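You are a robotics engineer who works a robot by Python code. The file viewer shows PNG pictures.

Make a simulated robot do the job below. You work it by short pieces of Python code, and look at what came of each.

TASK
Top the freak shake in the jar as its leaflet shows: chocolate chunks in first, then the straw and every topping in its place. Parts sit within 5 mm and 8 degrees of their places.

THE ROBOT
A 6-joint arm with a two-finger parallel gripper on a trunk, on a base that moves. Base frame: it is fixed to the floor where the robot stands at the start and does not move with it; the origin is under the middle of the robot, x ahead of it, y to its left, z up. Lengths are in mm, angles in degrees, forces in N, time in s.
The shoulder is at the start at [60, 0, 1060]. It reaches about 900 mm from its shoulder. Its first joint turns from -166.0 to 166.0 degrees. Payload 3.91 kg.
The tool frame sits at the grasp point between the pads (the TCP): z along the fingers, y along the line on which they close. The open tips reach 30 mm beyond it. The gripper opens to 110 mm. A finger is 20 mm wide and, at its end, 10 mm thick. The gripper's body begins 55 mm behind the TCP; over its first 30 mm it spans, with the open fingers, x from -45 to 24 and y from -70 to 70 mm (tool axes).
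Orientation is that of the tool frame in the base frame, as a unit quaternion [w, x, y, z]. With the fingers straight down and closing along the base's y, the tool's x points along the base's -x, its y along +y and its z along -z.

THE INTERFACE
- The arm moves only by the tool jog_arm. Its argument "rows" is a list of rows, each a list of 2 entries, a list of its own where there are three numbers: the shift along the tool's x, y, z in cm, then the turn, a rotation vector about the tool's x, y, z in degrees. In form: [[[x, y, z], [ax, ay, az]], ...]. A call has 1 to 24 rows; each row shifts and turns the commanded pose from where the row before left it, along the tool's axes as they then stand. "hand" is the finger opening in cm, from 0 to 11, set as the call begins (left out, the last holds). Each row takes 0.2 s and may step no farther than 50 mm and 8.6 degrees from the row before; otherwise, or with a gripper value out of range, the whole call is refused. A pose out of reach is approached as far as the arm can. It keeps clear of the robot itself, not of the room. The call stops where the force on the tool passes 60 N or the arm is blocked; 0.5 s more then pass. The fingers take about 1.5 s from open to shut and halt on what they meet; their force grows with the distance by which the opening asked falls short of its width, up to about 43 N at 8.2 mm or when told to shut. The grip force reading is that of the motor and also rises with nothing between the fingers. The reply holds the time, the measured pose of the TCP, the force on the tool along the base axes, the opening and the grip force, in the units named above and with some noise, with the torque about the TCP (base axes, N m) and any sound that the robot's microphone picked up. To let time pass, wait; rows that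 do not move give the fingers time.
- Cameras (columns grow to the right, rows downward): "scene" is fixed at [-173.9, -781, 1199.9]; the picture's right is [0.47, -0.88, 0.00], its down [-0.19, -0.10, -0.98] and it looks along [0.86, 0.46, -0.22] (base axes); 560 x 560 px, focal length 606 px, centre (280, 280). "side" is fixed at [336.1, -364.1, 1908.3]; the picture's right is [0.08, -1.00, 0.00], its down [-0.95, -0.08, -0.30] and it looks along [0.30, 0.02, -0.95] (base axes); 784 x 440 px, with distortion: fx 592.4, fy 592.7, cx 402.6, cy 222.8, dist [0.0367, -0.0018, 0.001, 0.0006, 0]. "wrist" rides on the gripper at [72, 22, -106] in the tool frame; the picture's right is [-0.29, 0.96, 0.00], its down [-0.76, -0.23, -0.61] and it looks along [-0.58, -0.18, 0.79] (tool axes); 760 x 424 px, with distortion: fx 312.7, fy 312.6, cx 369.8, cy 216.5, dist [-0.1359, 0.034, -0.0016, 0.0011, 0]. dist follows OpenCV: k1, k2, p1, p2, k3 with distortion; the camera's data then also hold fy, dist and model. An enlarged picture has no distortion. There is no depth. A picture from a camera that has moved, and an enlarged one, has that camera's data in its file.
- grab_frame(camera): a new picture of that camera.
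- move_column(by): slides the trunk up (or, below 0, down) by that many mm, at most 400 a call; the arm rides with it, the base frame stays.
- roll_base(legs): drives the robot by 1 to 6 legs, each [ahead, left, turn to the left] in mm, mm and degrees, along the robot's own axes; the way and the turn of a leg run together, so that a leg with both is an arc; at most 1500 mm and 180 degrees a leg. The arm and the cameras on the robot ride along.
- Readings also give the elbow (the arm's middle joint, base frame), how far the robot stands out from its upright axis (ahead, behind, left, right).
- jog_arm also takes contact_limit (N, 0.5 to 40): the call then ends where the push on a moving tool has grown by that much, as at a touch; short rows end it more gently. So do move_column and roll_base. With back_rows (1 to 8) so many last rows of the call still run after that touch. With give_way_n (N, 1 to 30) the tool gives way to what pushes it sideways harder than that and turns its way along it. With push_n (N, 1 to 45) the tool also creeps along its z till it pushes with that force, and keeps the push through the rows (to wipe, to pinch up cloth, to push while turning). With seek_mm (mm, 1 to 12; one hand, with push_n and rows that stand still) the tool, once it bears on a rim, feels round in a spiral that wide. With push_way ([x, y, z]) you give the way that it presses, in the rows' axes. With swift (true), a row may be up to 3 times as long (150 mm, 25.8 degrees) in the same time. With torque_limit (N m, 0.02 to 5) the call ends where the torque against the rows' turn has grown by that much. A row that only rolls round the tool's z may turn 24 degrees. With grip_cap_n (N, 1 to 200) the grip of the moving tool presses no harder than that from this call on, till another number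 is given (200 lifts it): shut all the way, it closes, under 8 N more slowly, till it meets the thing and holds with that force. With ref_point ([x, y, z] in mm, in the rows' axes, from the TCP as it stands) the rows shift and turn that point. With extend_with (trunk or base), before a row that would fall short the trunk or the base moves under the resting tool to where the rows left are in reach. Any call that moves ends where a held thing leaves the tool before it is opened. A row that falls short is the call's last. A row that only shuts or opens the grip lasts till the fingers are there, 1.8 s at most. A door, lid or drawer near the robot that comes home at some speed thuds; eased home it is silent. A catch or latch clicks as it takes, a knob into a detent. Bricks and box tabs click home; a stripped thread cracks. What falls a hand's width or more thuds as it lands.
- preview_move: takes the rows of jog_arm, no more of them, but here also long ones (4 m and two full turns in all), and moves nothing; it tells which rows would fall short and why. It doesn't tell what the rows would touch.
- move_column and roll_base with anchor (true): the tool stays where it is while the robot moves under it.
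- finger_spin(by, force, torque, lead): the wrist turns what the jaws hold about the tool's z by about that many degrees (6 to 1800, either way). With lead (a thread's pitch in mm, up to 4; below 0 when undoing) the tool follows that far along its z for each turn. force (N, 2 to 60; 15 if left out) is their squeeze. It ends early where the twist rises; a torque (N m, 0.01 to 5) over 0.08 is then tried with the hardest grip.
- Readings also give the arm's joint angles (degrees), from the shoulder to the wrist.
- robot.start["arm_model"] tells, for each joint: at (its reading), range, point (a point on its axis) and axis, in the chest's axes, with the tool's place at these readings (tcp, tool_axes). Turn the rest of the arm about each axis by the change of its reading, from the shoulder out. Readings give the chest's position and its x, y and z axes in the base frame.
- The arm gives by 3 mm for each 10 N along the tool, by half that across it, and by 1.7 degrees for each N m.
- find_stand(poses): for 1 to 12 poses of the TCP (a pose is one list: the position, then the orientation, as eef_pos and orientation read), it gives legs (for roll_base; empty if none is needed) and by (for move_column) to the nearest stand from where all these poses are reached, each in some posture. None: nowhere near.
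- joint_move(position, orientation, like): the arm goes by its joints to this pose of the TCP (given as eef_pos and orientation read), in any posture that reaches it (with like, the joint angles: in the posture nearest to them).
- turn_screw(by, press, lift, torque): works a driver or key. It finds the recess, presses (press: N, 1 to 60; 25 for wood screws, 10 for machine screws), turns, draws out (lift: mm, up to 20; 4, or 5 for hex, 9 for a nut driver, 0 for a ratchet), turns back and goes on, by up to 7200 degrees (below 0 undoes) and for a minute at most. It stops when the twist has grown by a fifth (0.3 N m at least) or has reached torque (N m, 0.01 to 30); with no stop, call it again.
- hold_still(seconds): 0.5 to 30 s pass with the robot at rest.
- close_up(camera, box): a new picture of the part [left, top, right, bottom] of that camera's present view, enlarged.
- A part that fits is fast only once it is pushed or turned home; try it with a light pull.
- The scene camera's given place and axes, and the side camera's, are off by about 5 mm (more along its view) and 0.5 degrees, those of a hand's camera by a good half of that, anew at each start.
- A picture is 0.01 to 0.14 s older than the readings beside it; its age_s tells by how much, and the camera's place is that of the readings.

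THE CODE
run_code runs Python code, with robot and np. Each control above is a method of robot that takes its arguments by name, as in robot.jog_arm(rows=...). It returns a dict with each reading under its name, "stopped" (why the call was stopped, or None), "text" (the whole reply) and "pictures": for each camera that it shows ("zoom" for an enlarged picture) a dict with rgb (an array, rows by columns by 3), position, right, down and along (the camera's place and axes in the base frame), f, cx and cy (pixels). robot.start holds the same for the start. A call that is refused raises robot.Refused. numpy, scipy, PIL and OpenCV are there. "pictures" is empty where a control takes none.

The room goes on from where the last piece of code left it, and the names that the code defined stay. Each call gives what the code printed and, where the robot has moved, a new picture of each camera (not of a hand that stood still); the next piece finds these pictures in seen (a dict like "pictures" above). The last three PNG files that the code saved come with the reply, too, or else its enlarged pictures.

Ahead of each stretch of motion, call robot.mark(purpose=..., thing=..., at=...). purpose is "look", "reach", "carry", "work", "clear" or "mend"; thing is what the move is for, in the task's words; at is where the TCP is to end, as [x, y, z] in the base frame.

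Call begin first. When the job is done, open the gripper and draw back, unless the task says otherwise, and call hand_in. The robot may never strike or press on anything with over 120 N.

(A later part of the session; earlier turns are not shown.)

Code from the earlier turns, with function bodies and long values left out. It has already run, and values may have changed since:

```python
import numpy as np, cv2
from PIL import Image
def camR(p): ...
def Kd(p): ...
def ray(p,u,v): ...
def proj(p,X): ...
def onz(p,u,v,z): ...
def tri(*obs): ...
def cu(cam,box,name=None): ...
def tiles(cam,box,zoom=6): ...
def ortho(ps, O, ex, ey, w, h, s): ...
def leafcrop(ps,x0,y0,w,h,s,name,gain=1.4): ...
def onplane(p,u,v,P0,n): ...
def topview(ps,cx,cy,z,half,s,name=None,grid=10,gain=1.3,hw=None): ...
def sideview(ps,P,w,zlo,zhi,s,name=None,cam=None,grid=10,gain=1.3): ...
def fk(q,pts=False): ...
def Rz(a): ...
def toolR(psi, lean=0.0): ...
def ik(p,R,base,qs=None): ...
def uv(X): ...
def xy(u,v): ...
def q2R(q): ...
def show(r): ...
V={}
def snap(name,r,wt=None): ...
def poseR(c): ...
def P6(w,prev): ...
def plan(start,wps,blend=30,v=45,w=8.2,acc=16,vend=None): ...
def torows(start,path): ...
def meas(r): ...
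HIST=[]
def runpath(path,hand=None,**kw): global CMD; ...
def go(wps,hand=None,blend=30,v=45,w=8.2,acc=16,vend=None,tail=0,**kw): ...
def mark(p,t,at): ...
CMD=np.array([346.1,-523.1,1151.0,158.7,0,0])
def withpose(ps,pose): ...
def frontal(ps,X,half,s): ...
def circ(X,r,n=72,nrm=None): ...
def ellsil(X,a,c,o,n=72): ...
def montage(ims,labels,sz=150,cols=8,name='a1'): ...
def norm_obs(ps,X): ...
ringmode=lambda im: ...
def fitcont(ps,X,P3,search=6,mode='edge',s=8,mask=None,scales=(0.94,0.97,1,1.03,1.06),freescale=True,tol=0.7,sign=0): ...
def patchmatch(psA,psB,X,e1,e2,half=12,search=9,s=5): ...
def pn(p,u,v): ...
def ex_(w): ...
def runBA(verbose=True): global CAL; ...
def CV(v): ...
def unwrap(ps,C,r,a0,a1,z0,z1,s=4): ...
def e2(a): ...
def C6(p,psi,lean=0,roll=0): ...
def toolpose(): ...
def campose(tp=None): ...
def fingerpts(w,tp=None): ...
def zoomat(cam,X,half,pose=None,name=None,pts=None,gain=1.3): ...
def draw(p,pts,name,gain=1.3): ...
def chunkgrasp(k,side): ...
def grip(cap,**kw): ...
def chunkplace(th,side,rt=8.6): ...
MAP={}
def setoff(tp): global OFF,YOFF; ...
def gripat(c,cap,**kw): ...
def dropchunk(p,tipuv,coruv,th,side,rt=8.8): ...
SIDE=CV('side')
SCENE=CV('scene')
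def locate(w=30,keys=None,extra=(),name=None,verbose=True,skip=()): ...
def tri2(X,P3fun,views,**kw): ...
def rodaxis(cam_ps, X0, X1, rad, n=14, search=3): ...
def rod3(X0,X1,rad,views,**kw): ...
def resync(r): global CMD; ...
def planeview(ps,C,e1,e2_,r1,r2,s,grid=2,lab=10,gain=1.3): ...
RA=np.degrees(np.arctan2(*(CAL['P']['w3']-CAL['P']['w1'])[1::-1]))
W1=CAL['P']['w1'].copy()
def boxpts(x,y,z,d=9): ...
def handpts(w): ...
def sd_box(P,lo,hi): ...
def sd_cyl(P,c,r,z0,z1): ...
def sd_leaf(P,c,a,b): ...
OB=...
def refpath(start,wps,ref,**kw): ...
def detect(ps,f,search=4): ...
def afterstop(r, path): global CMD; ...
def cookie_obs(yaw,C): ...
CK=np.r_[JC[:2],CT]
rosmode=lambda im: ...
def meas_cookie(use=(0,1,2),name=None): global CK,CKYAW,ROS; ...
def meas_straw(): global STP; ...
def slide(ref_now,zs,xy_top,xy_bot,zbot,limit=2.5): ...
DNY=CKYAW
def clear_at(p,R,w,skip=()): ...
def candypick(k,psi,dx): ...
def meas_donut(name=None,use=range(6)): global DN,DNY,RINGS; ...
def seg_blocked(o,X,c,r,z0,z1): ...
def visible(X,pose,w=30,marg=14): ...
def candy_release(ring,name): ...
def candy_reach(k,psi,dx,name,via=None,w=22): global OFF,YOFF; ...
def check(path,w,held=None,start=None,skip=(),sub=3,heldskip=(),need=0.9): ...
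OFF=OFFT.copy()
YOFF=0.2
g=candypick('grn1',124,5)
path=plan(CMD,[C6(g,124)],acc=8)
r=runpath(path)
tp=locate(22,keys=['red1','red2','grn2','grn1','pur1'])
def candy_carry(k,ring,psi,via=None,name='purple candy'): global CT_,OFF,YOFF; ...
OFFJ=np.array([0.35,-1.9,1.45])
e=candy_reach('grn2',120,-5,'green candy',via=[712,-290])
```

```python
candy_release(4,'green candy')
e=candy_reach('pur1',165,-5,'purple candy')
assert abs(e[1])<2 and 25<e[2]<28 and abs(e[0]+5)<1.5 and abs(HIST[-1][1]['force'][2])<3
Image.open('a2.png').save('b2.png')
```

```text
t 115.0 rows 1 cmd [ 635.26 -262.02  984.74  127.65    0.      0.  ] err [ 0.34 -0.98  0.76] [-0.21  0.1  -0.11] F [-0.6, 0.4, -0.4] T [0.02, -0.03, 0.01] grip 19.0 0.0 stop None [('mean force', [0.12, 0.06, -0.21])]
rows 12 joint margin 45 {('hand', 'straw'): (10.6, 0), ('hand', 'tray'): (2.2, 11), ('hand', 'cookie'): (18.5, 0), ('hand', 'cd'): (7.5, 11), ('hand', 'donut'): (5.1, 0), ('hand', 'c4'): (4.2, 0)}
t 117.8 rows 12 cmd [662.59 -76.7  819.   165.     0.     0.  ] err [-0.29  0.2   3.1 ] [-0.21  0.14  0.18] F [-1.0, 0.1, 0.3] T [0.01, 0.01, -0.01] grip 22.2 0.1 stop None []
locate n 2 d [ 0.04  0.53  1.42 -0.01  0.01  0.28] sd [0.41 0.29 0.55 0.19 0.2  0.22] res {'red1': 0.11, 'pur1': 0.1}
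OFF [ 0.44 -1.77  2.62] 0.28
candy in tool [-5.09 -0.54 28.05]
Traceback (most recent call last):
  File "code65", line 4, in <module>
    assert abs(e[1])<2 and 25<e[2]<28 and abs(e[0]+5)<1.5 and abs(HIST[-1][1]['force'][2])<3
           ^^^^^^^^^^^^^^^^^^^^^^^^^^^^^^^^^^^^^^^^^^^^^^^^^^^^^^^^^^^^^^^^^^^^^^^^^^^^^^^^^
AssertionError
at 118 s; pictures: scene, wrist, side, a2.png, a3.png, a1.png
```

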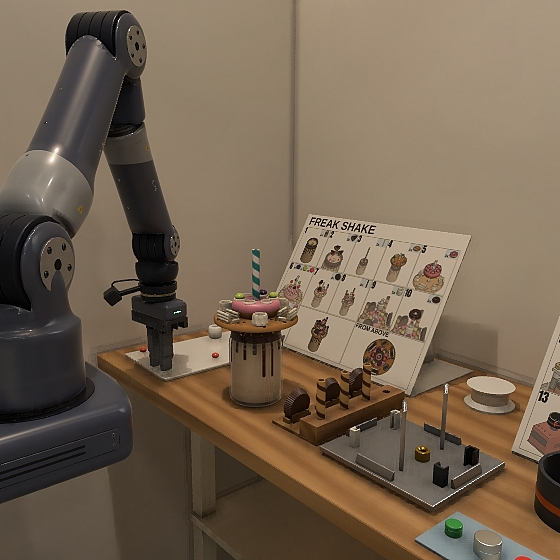

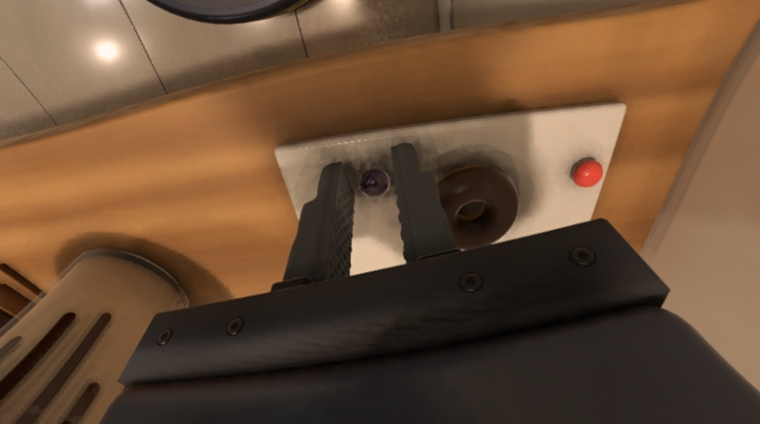

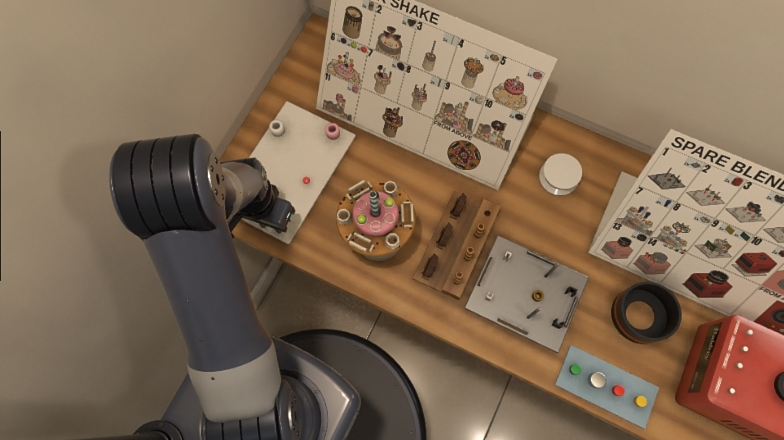

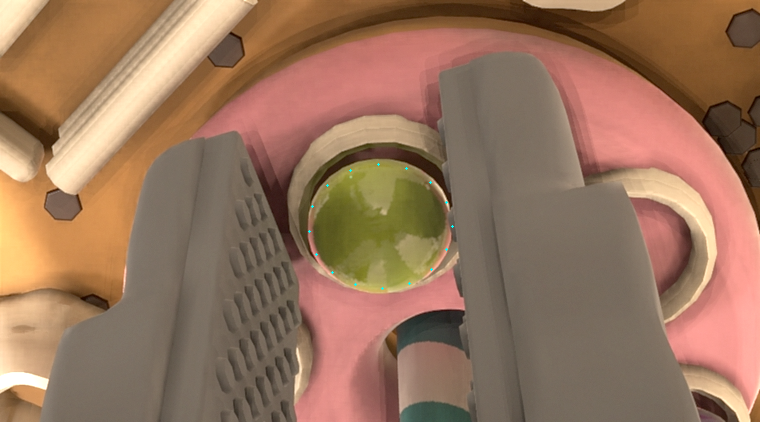

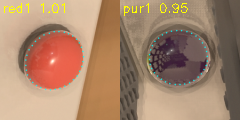

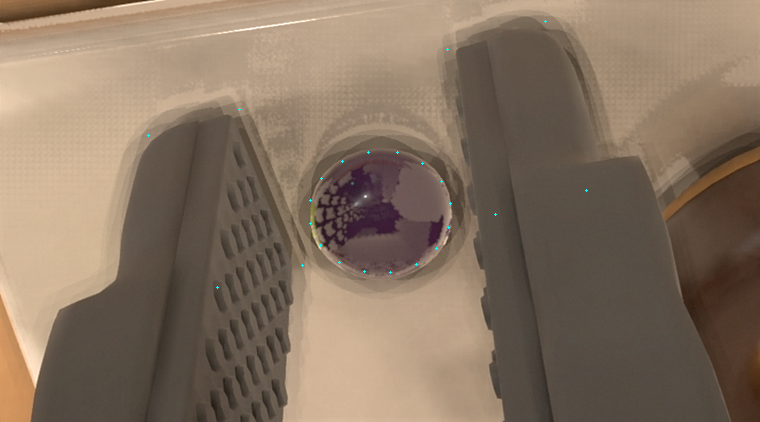

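```python
r=runpath([CMD+[0,0,-1.5,0,0,0]])
tp=locate(22); setoff(tp); e=tp[1].T@(CAL['P']['pur1']-tp[0]); print(e)
assert 25<e[2]<27.8
err=candy_carry('pur1',5,DNY+300,via=[618,-262],name='purple candy')
```

```text
t 118.3 rows 1 cmd [662.59 -76.7  817.5  165.     0.     0.  ] err [1.81 1.   1.9 ] [-0.23  0.03  0.18] F [-0.4, 0.3, -0.2] T [-0.01, 0.04, 0.01] grip 22.2 0.1 stop None []
locate n 2 d [ 0.4   0.67  0.05 -0.01  0.01  0.08] sd [0.39 0.27 0.53 0.19 0.2  0.2 ] res {'red1': 0.04, 'pur1': 0.04}
OFF [ 0.85 -1.1   2.67] 0.37
[-4.87 -1.3  26.6 ]
rows 14 joint margin 45 {('hand', 'straw'): (6.7, 13), ('hand', 'cookie'): (14.6, 13), ('hand', 'cd'): (10.0, 0), ('hand', 'donut'): (1.2, 13), ('hand', 'c4'): (2.6, 13)}
rows 1 joint margin 45 {('hand', 'straw'): (6.7, 0), ('hand', 'cookie'): (14.6, 0), ('hand', 'donut'): (1.2, 0), ('hand', 'c4'): (1.6, 0)}
t 119.3 rows 1 cmd [662.59 -76.7  817.5  165.     0.     0.  ] err [1.71 1.   2.  ] [-0.24 -0.08  0.07] F [0.2, 0.2, 0.8] T [0.0, 0.03, 0.01] grip 13.9 6.5 stop None [('mean force', [0.08, -0.24, 0.17])]
t 122.4 rows 14 cmd [ 623.13 -291.3   984.74  187.28    0.      0.  ] err [ 0.97 -1.5   0.96] [0.21 0.24 0.06] F [0.3, 0.4, -0.4] T [0.02, -0.01, -0.02] grip 13.9 6.6 stop None []
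locate n 8 d [ 0.06  0.17  0.07  0.23  0.07 -0.39] sd [0.18 0.18 0.16 0.04 0.06 0.03] res {'red1': 0.05, 'w1': 0.1, 'w2': 0.06, 'w3': 0.09, 'P13': 0.09, 'bush': 0.08, 'ros1': 0.02, 'ros2': 0.1}
OFF [ 0.41 -1.73  1.52] -0.03
candy-ring [0.04 0.24 5.87] tips over ring 1.2707780714345986
at 122 s; pictures: scene, wrist, side, a3.png, a1.png, a2.png
```

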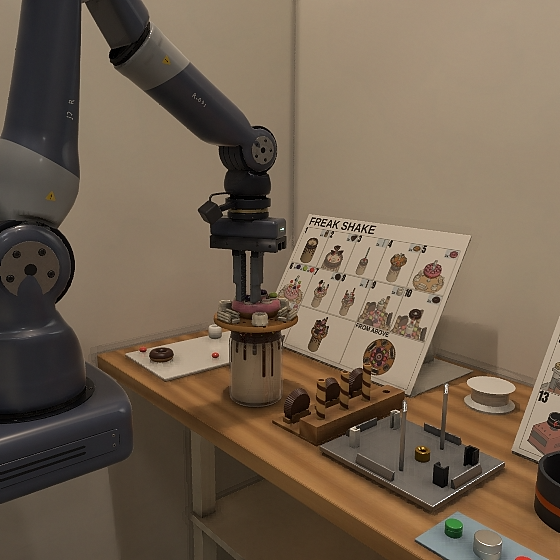

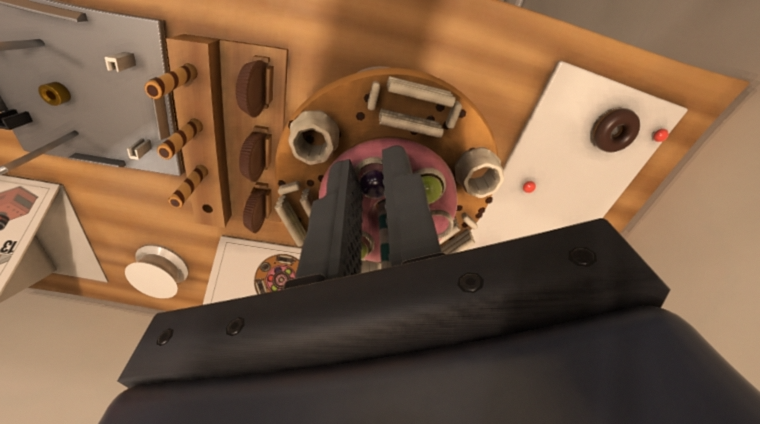

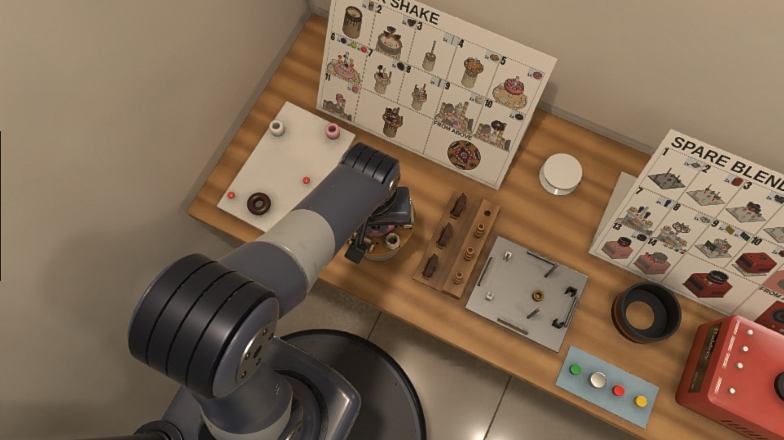

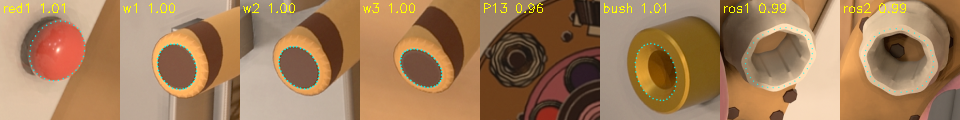

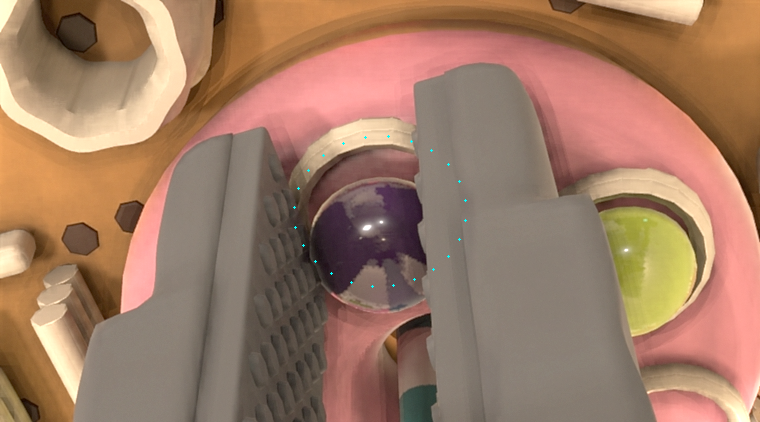

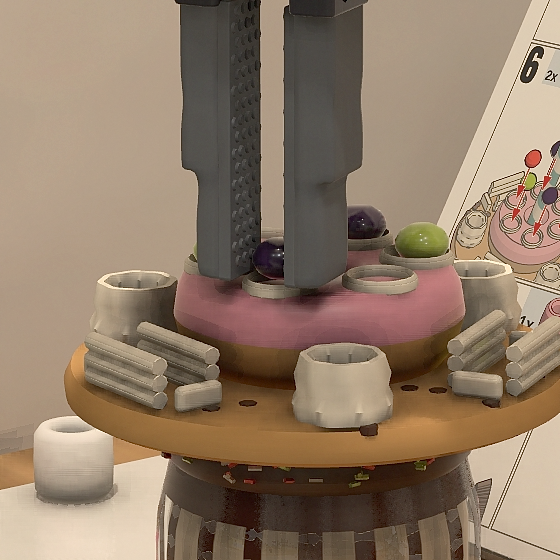

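```python
OFFT=np.array([0.5,-1.9,1.7])
candy_release(5,'purple candy')
e=candy_reach('red2',205,-5,'red candy',via=[622,-243])
```

```text
t 123.4 rows 1 cmd [ 623.13 -291.3   984.74  187.28    0.      0.  ] err [ 1.47 -1.2   0.76] [0.1  0.24 0.06] F [1.0, -0.9, 0.4] T [0.0, 0.01, -0.01] grip 18.8 0.1 stop None [('mean force', [0.04, -0.17, -0.11])]
rows 13 joint margin 46 {('hand', 'straw'): (7.9, 2), ('hand', 'tray'): (2.2, 12), ('hand', 'cookie'): (18.9, 0), ('hand', 'donut'): (5.5, 0), ('hand', 'c4'): (2.2, 0), ('hand', 'c5'): (4.5, 0)}
t 126.4 rows 13 cmd [ 758.46 -131.73  818.5   205.      0.      0.  ] err [ 1.64 -0.87  1.6 ] [ 0.14 -0.09 -0.07] F [-0.1, -0.2, -0.4] T [-0.01, -0.01, 0.01] grip 21.8 0.0 stop None []
locate n 3 d [ 0.11  0.95 -0.45  0.19  0.1  -0.06] sd [0.19 0.26 0.25 0.13 0.2  0.08] res {'red1': 0.05, 'red2': 0.12, 'P10': 0.11}
OFF [ 0.61 -0.95  1.25] -0.06
candy in tool [-4.51 -0.91 26.38]
at 126 s; pictures: scene, wrist, side, a2.png, a3.png, a1.png
```

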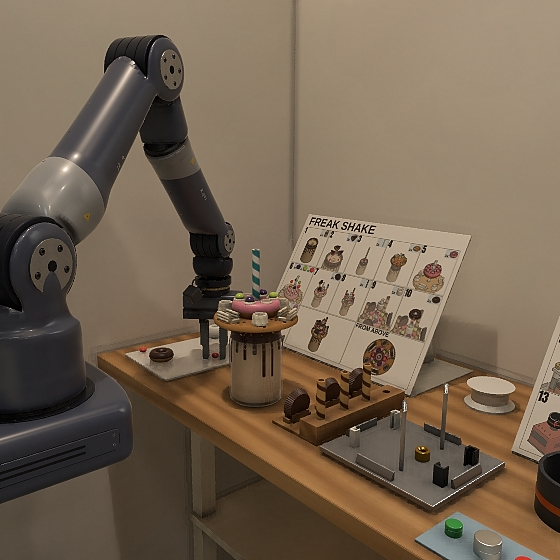

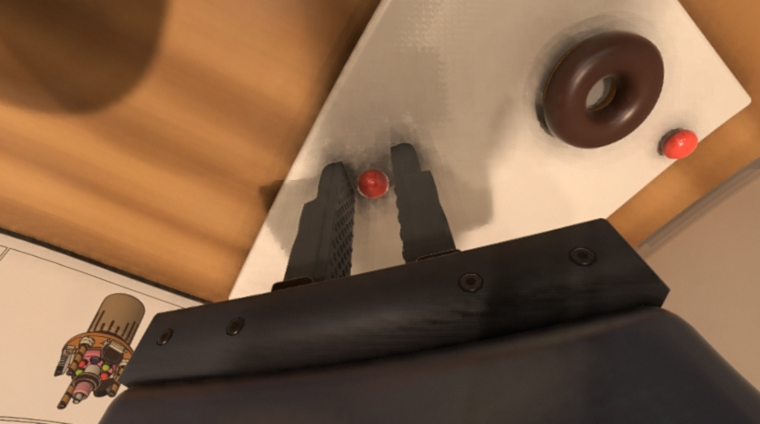

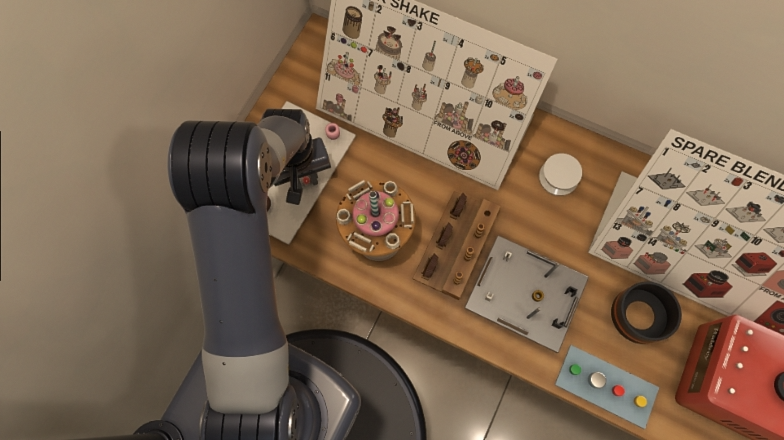

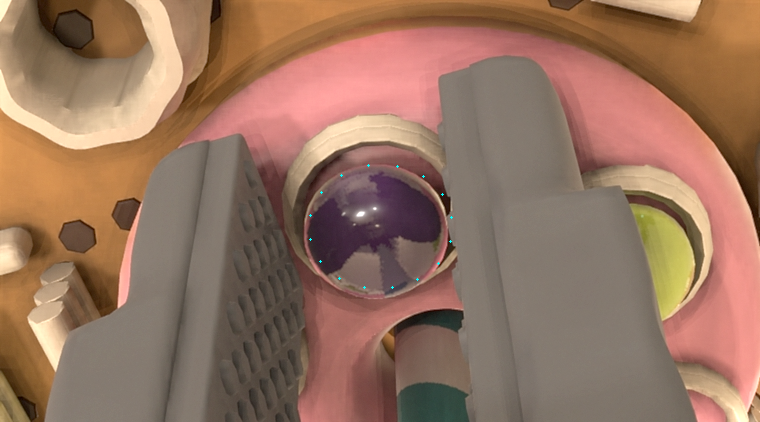

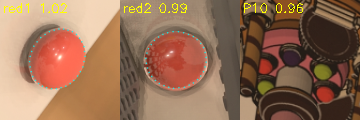

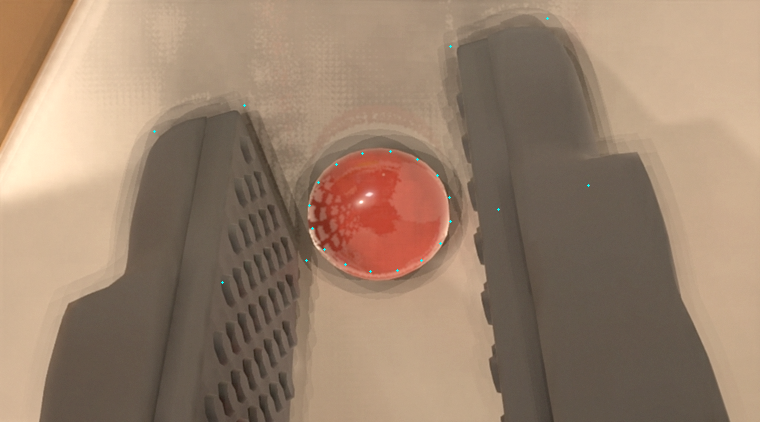

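```python
def meas_candy(i,views=('side','scene')):
    X=RINGS[i]+[0,0,3.5]; A=np.zeros((3,3));b=np.zeros(3);vis=[]
    for v in views:
        p=zoomat(v,X,25); Xo,sc,res,im=fitcont([p],X,ellsil(X,7.3,5.3,p['position']),search=2.5,mode='chroma',scales=(1,),freescale=False); vis.append(im)
        o=np.array(p['position']); rr=(Xo-o)/np.linalg.norm(Xo-o); M=np.eye(3)-np.outer(rr,rr); A+=M; b+=M@o
    Xc=np.linalg.solve(A,b); print('candy',i,Xc-RINGS[i],'radial',round((Xc-RINGS[i])@e2(DNY+60*i),2)); return Xc,vis
ims=[]
for i in (1,4,5):
    Xc,vis=meas_candy(i); ims+=vis
    OB['c%d'%i]=(lambda X:(lambda P:np.linalg.norm((P-X)/[1,1,0.74],axis=1)-7.5))(Xc)
montage(ims,['']*6,160,6,'b1')
err=candy_carry('red2',0,DNY+360,via=[700,-335],name='red candy')
```

```text
candy 1 [ 0.63 -1.31  3.15] radial 1.42
candy 4 [-0.46 -0.15  3.16] radial 0.17
candy 5 [ 1.24 -0.32  2.96] radial -1.18
rows 15 joint margin 50 {('hand', 'straw'): (6.7, 14), ('hand', 'cookie'): (14.6, 14), ('hand', 'donut'): (1.2, 14), ('hand', 'c1'): (2.3, 14), ('hand', 'c5'): (1.8, 14)}
rows 1 joint margin 50 {('hand', 'straw'): (6.7, 0), ('hand', 'cookie'): (14.6, 0), ('hand', 'donut'): (1.2, 0), ('hand', 'c1'): (0.9, 0), ('hand', 'c5'): (1.0, 0)}
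t 127.4 rows 1 cmd [ 758.46 -131.73  818.5   205.      0.      0.  ] err [ 1.64 -0.97  1.9 ] [ 0.09  0.14 -0.18] F [0.7, -0.8, 3.2] T [-0.01, -0.02, 0.04] grip 14.1 5.8 stop None [('mean force', [-0.21, 0.06, 0.73])]
t 130.8 rows 15 cmd [ 642.66 -316.09  984.74  247.71    0.      0.  ] err [-0.06 -0.01  1.26] [ 0.32 -0.06 -0.14] F [-0.3, -1.3, 0.1] T [0.02, -0.02, 0.01] grip 14.1 5.3 stop None []
locate n 9 d [ 0.19  0.87  0.06  0.32  0.07 -0.13] sd [0.25 0.36 0.59 0.09 0.11 0.06] res {'P6': 0.06, 'P7': 0.07, 'P10': 0.05, 'P11': 0.04, 'P12': 0.14, 'P13': 0.1, 'P14': 0.02, 'P15': 0.03, 'ros2': 0.09}
OFF [ 0.54 -1.03  1.51] -0.19
candy-ring [0.16 1.01 6.09] tips over ring 1.2580914743889267
at 131 s; pictures: scene, wrist, side, a3.png, a1.png, a2.png
```

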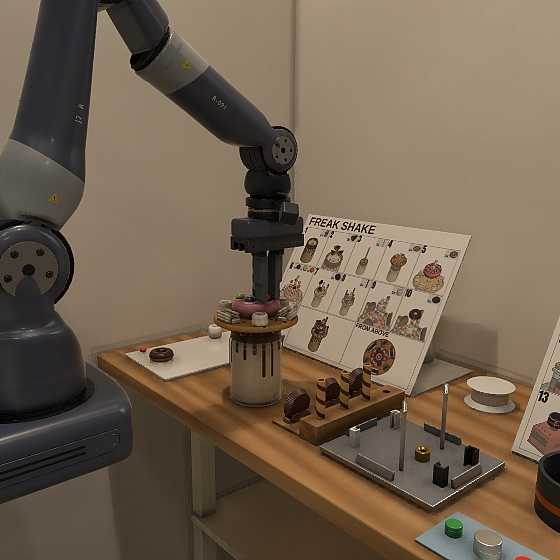

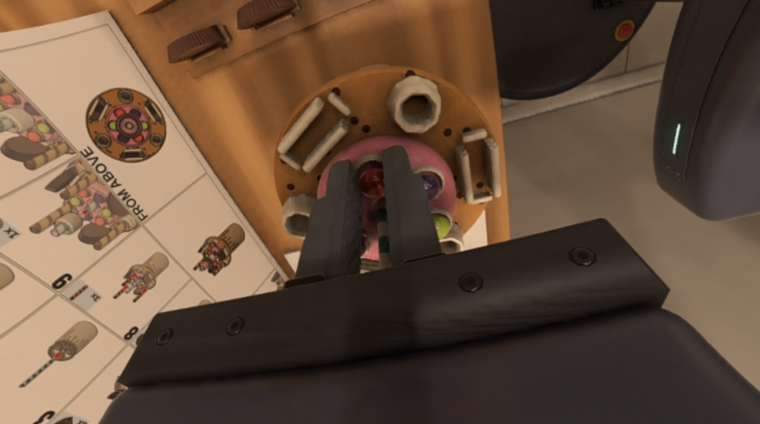

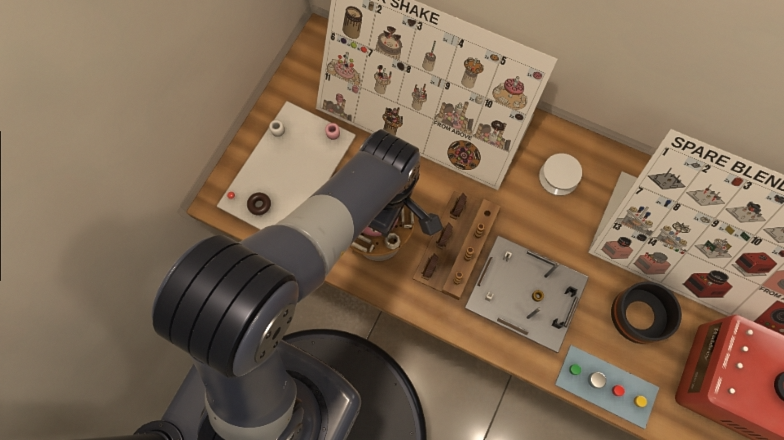

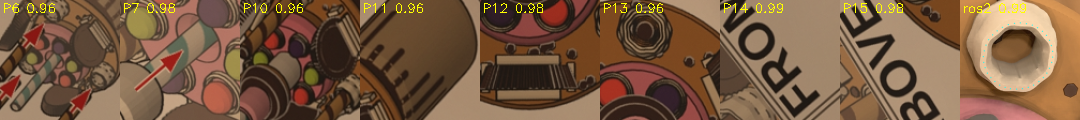

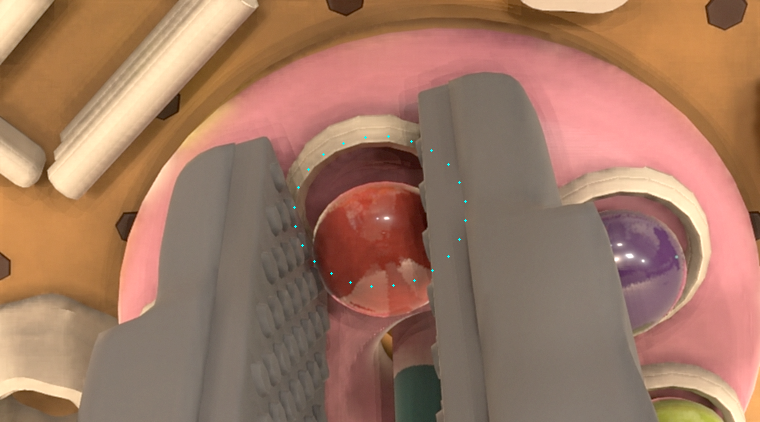

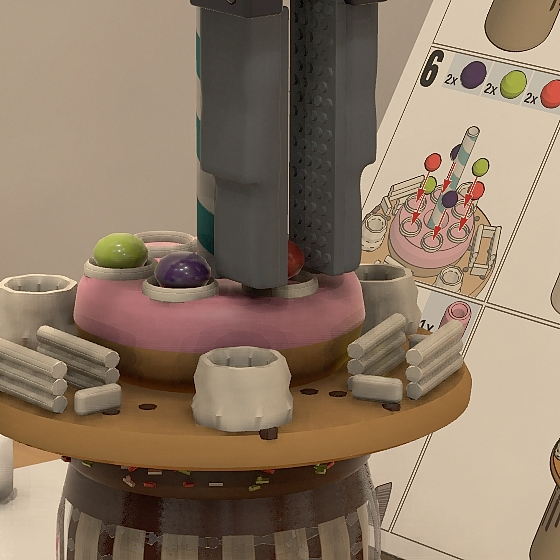

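```python
def candy_release(ring,name,w=17.7):
    mark('clear',name,CMD[:3]+[0,0,35])
    r=runpath([CMD.copy()],hand=w)
    MAP.pop('dr%d'%ring,None); X=RINGS[ring]+[0,0,3]
    OB['c%d'%ring]=lambda P:np.linalg.norm((P-X)/[1,1,0.74],axis=1)-7.5
    return zoomat('wrist',RINGS[ring],22,name='a2',pts=circ(X,7.5,16))
candy_release(0,'red candy')
k='red1'; g=candypick(k,247,5.3); p0=CMD.copy(); off0=OFF.copy(); OFF=np.array([0.7,-1.5,2.2]); YOFF=0
wps=[[p0[0]-2,p0[1]-3,1020],C6([603,-305,1020],247),C6([g[0]-6,g[1]-15,1010],247),C6(g+[0,0,50],247),C6(g,247)]
path=plan(CMD,wps,blend=[18,30,80,20],vend=9)
check(path[2:],22,skip=(k,),start=path[1]); print(path[1]-p0)
r=runpath(path[:2])
mark('reach','red candy',g)
path=plan(CMD,wps[1:],blend=[30,80,20],vend=9); check(path,22,skip=(k,))
r=runpath(path,hand=22)
tp=locate(22,name='a3'); setoff(tp); e=tp[1].T@(CAL['P'][k]-tp[0]); print('candy in tool',e)
zoomat('wrist',CAL['P'][k],22,name='a1',pts=np.vstack([fingerpts(22),circ(CAL['P'][k],7.5,16)]));
zoomat('scene',CAL['P'][k],22,name='a3',pts=fingerpts(22));
```

```text
t 131.3 rows 1 cmd [ 642.66 -316.09  984.74  247.71    0.      0.  ] err [-0.46 -0.41  0.86] [ 0.25  0.03 -0.14] F [-0.1, 0.7, -0.4] T [-0.03, 0.01, 0.01] grip 18.1 0.0 stop None [('mean force', [0.28, -0.26, -0.11])]
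rows 14 joint margin 45 {('hand', 'straw'): (4.8, 0), ('hand', 'tray'): (2.2, 13)}
[-13.02   1.55  34.01  -0.21   0.     0.  ]
t 132.2 rows 2 cmd [ 629.63 -314.55 1018.75  247.51    0.      0.  ] err [-0.23 -0.25  1.65] [ 0.32 -0.06  0.06] F [0.3, 0.5, 0.1] T [0.01, -0.02, 0.0] grip 18.1 0.0 stop None []
rows 15 joint margin 45 {('hand', 'straw'): (6.6, 1), ('hand', 'tray'): (2.2, 14)}
t 135.5 rows 15 cmd [721.3  20.9 818.  247.    0.    0. ] err [2.5 1.5 0.6] [ 0.03  0.16 -0.  ] F [0.2, 0.0, -0.4] T [0.01, -0.04, -0.03] grip 22.2 0.1 stop None []
locate n 1 d [ 0.21  0.15  0.13  0.   -0.    0.  ] sd [0.52 0.59 1.33 0.2  0.2  0.3 ] res {'red1': 0.01}
OFF [ 0.91 -1.35  2.33] 0.0
candy in tool [ 5.52  0.14 27.05]
at 136 s; pictures: scene, wrist, side, a2.png, a1.png, a3.png
```

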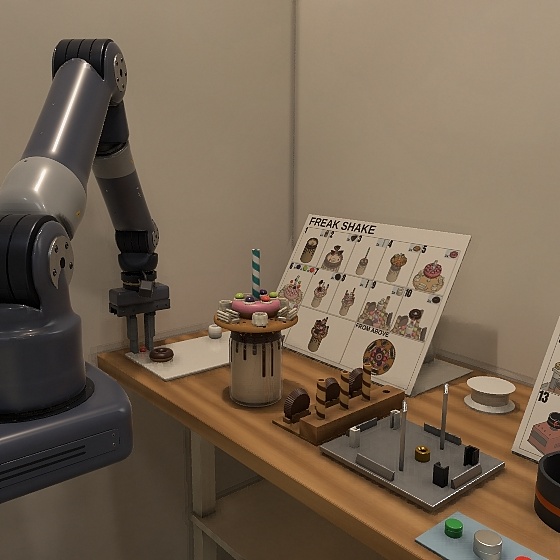

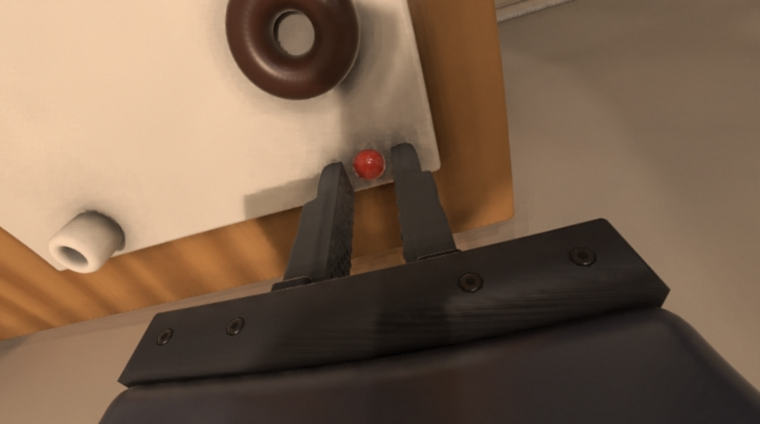

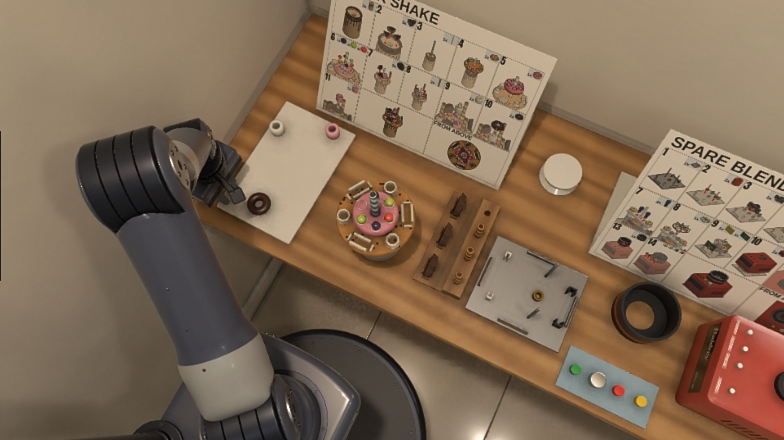

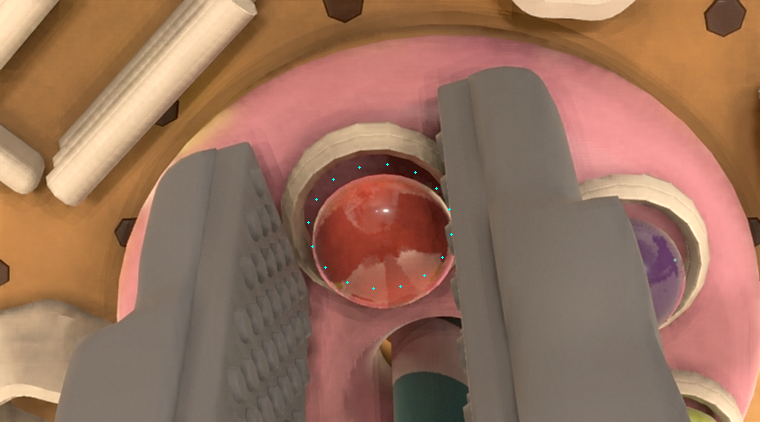

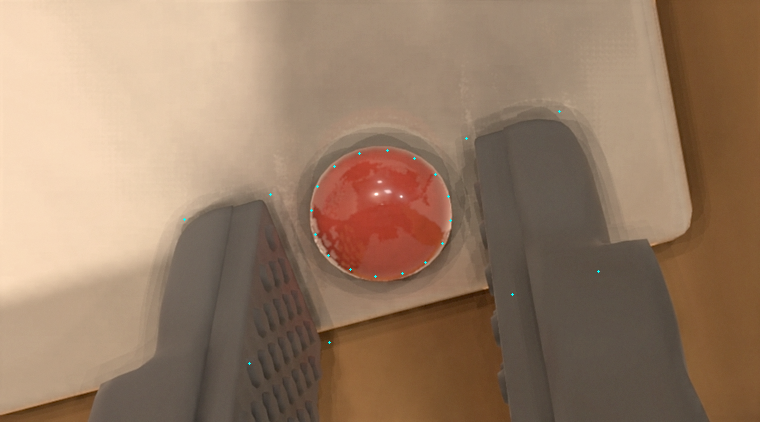

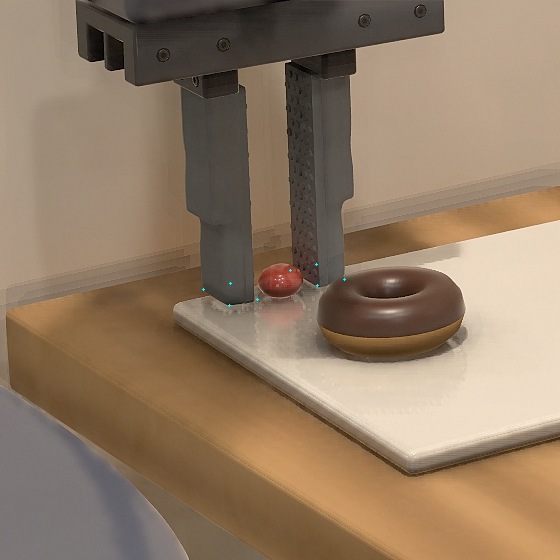

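```python
X=RINGS[2]+[0,0,3]+1.3*e2(DNY+120); OB['c2']=(lambda X:(lambda P:np.linalg.norm((P-X)/[1,1,0.74],axis=1)-7.5))(X)
OFFJ=np.array([0.4,-1.5,1.5])
err=candy_carry('red1',3,DNY+360,name='red candy')
```

```text
rows 15 joint margin 51 {('hand', 'straw'): (7.0, 14), ('hand', 'cookie'): (14.6, 14), ('hand', 'donut'): (1.2, 14), ('hand', 'c2'): (3.3, 14), ('hand', 'c4'): (3.7, 14)}
rows 1 joint margin 51 {('hand', 'straw'): (7.0, 0), ('hand', 'cookie'): (14.6, 0), ('hand', 'donut'): (1.2, 0), ('hand', 'c2'): (2.1, 0), ('hand', 'c4'): (2.6, 0)}
t 137.0 rows 1 cmd [721.3  20.9 818.  247.    0.    0. ] err [ 1.4 -0.2  2.7] [ 0.1   0.06 -0.  ] F [-0.8, -0.4, 1.3] T [-0.01, 0.0, 0.02] grip 13.5 9.1 stop None [('mean force', [0.18, -0.09, 0.2])]
t 140.4 rows 15 cmd [ 666.86 -257.52  984.69  247.65    0.      0.  ] err [ 0.64 -0.98  2.81] [ 0.06 -0.1  -0.08] F [-0.1, -0.6, 0.4] T [-0.03, 0.01, -0.01] grip 13.5 9.1 stop None []
locate n 10 d [ 0.27 -0.01  0.83  0.15 -0.07 -0.19] sd [0.27 0.29 0.47 0.06 0.08 0.06] res {'P1': 0.16, 'P5': 0.04, 'P6': 0.01, 'P10': 0.05, 'P11': 0.08, 'P12': 0.06, 'P13': 0.05, 'P14': 0.02, 'P15': 0.03, 'ros0': 0.05}
OFF [ 0.67 -1.51  2.33] -0.19
candy-ring [0.29 0.06 6.17] tips over ring 2.0340098983851718
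at 140 s; pictures: scene, wrist, side, a3.png, a1.png, a2.png
```

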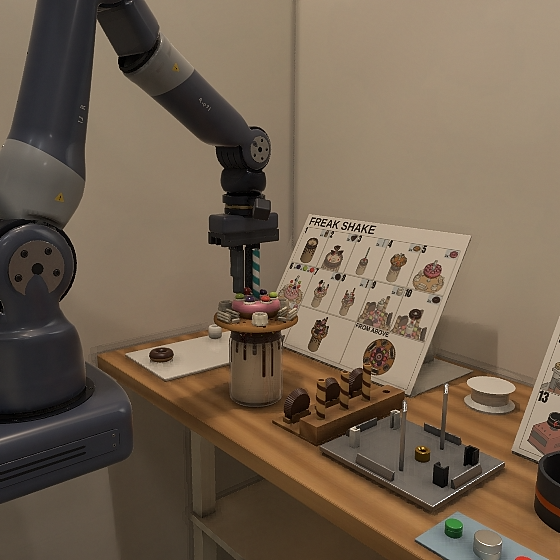

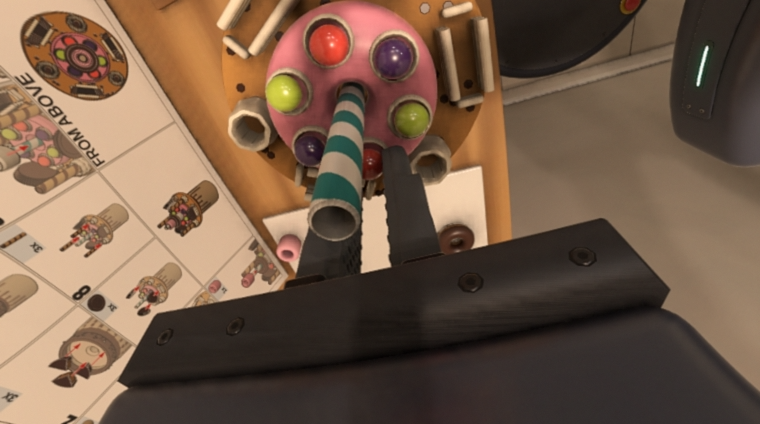

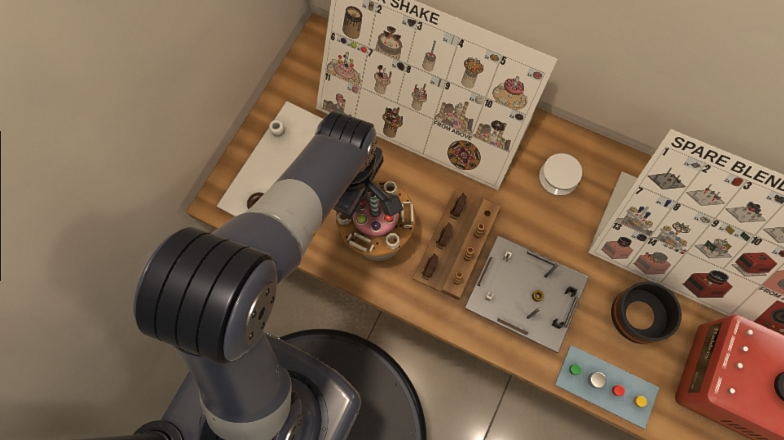

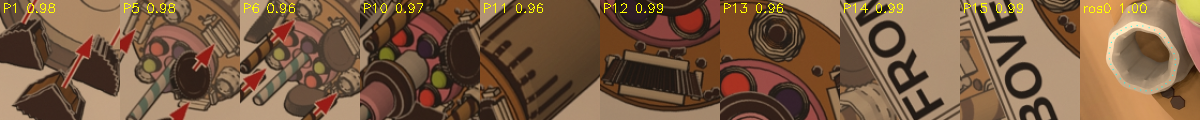

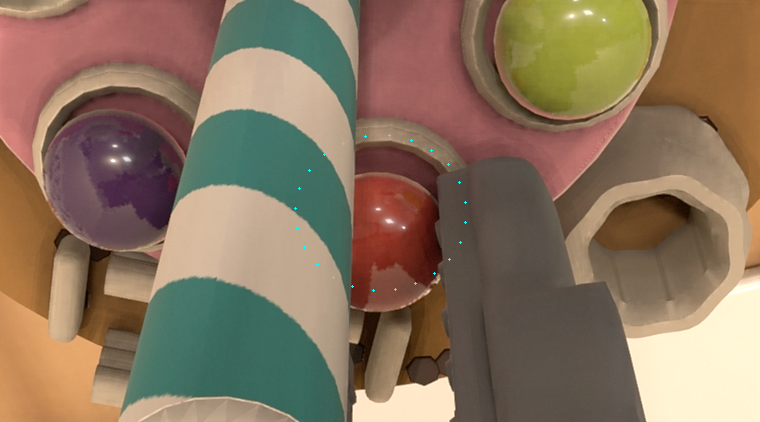

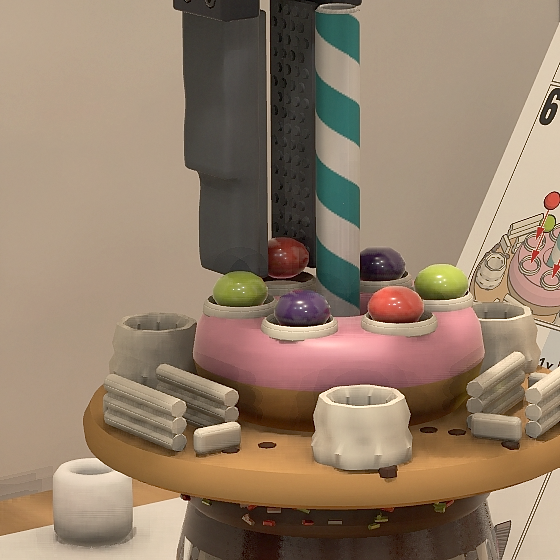

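```python
candy_release(3,'red candy',18)
eA=e2(RA); eB=e2(RA+90); ez=np.array([0,0,1.])
a=planeview(SIDE,W1+[0,0,801],-eB,eA,(-72,-40),(-26,36),12,grid=1)
b=planeview(SIDE,W1+[0,0,834],-eB,eA,(-72,-40),(-26,36),12,grid=1)
c_=planeview(SCENE,W1+49.3*eB,eA,ez,(-26,36),(780,842),12,grid=1)
Image.fromarray(np.hstack([a,b,c_])).save('a1.png')
ims=[]
for a0 in (6.3,74,142):
    ims.append(planeview(CV('v2'),W1+60.5*eB+a0*eA,eA,ez,(-30,30),(782,842),7,grid=2))
Image.fromarray(np.hstack(ims)).save('a3.png')
```

```text
t 141.0 rows 1 cmd [ 666.86 -257.52  984.69  247.65    0.      0.  ] err [ 0.24 -1.08  3.31] [-0.03 -0.16 -0.08] F [-0.2, 0.4, 0.6] T [0.0, 0.01, 0.01] grip 17.6 0.1 stop None [('mean force', [0.06, 0.01, -0.07])]
at 141 s; pictures: scene, wrist, side, a2.png, a1.png, a3.png
```

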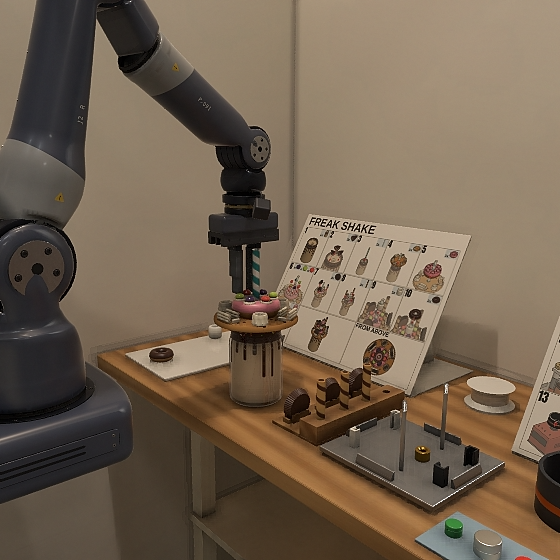

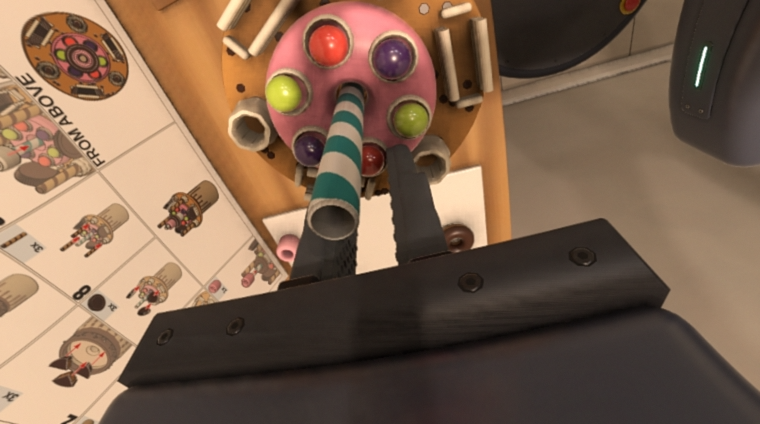

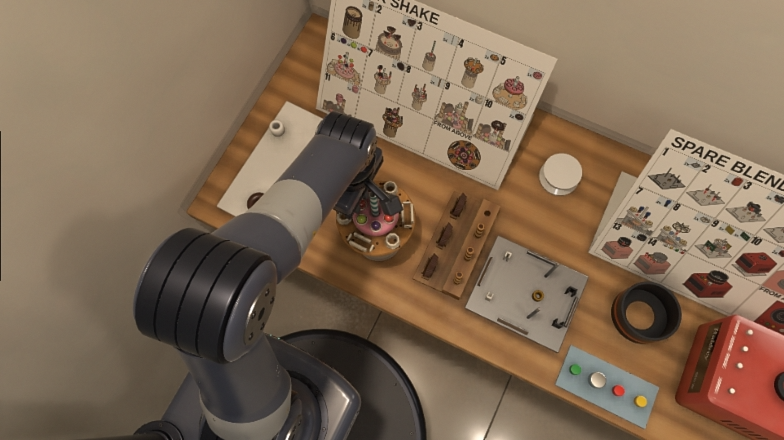

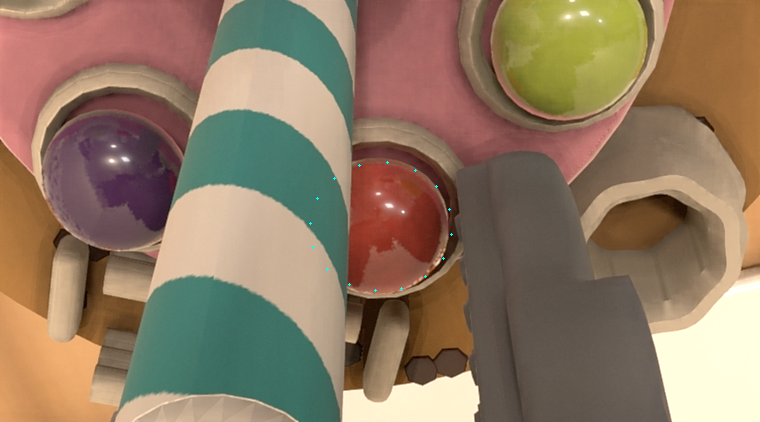

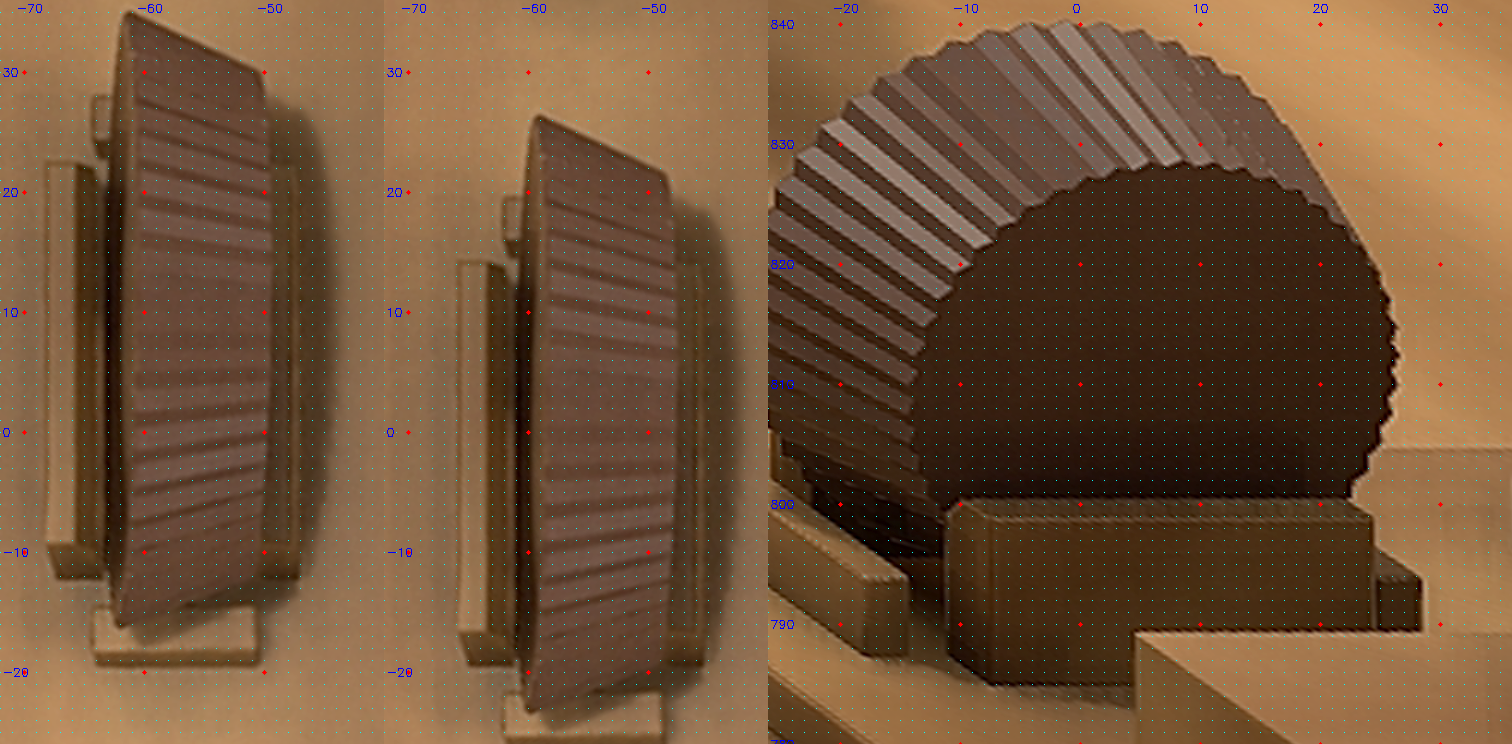

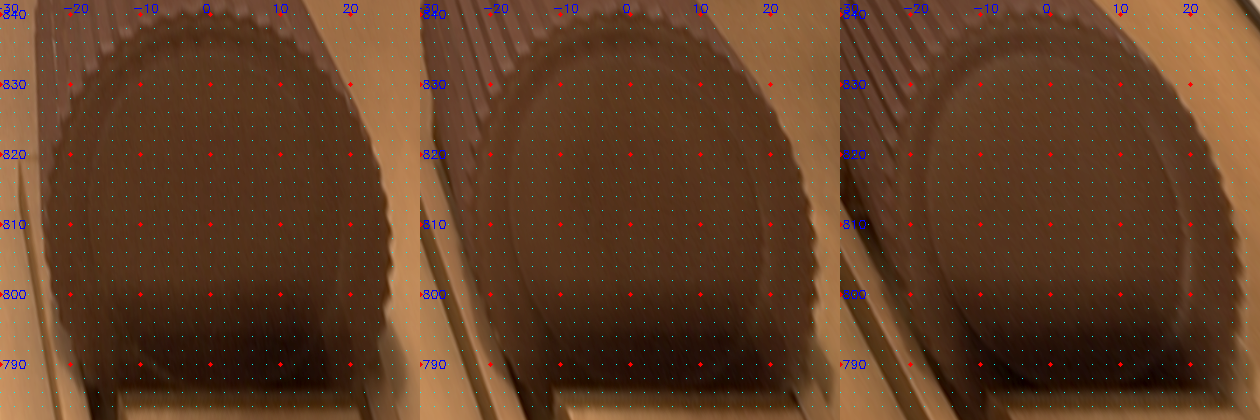

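```python
def wire(lo,hi):
    P=boxpts((lo[0],hi[0]),(lo[1],hi[1]),(lo[2],hi[2]),2.5); on=sum((np.isclose(P[:,i],lo[i])|np.isclose(P[:,i],hi[i])).astype(int) for i in range(3)); return P[on>=2]
p1_,R1_=CAL['tool']['v1']; pv=withpose([V['v1']['c']],CAL['scene'])
a=planeview(pv,p1_+R1_@[24,0,0],-R1_[:,1],-R1_[:,2],(-80,90),(40,180),5,grid=5)
tp=toolpose(); pz=zoomat('scene',tp[0]+[0,0,95],95)
b=planeview([pz],tp[0]+tp[1]@[24,0,0],-tp[1][:,1],-tp[1][:,2],(-100,80),(40,180),5,grid=5)
Image.fromarray(a).save('a1.png'); Image.fromarray(b).save('a2.png')
p3_,R3_=CAL['tool']['v3']
pv3=withpose([V['v3']['cf']],CAL['scene'])[0]
draw(pv3,np.vstack([wire([-24,-58,-74],[24,58,-55]),wire([-45,-16,-100],[-24,16,-55])])@R3_.T+p3_,'a3');
```

```text
at 141 s; pictures: a1.png, a2.png, a3.png
```

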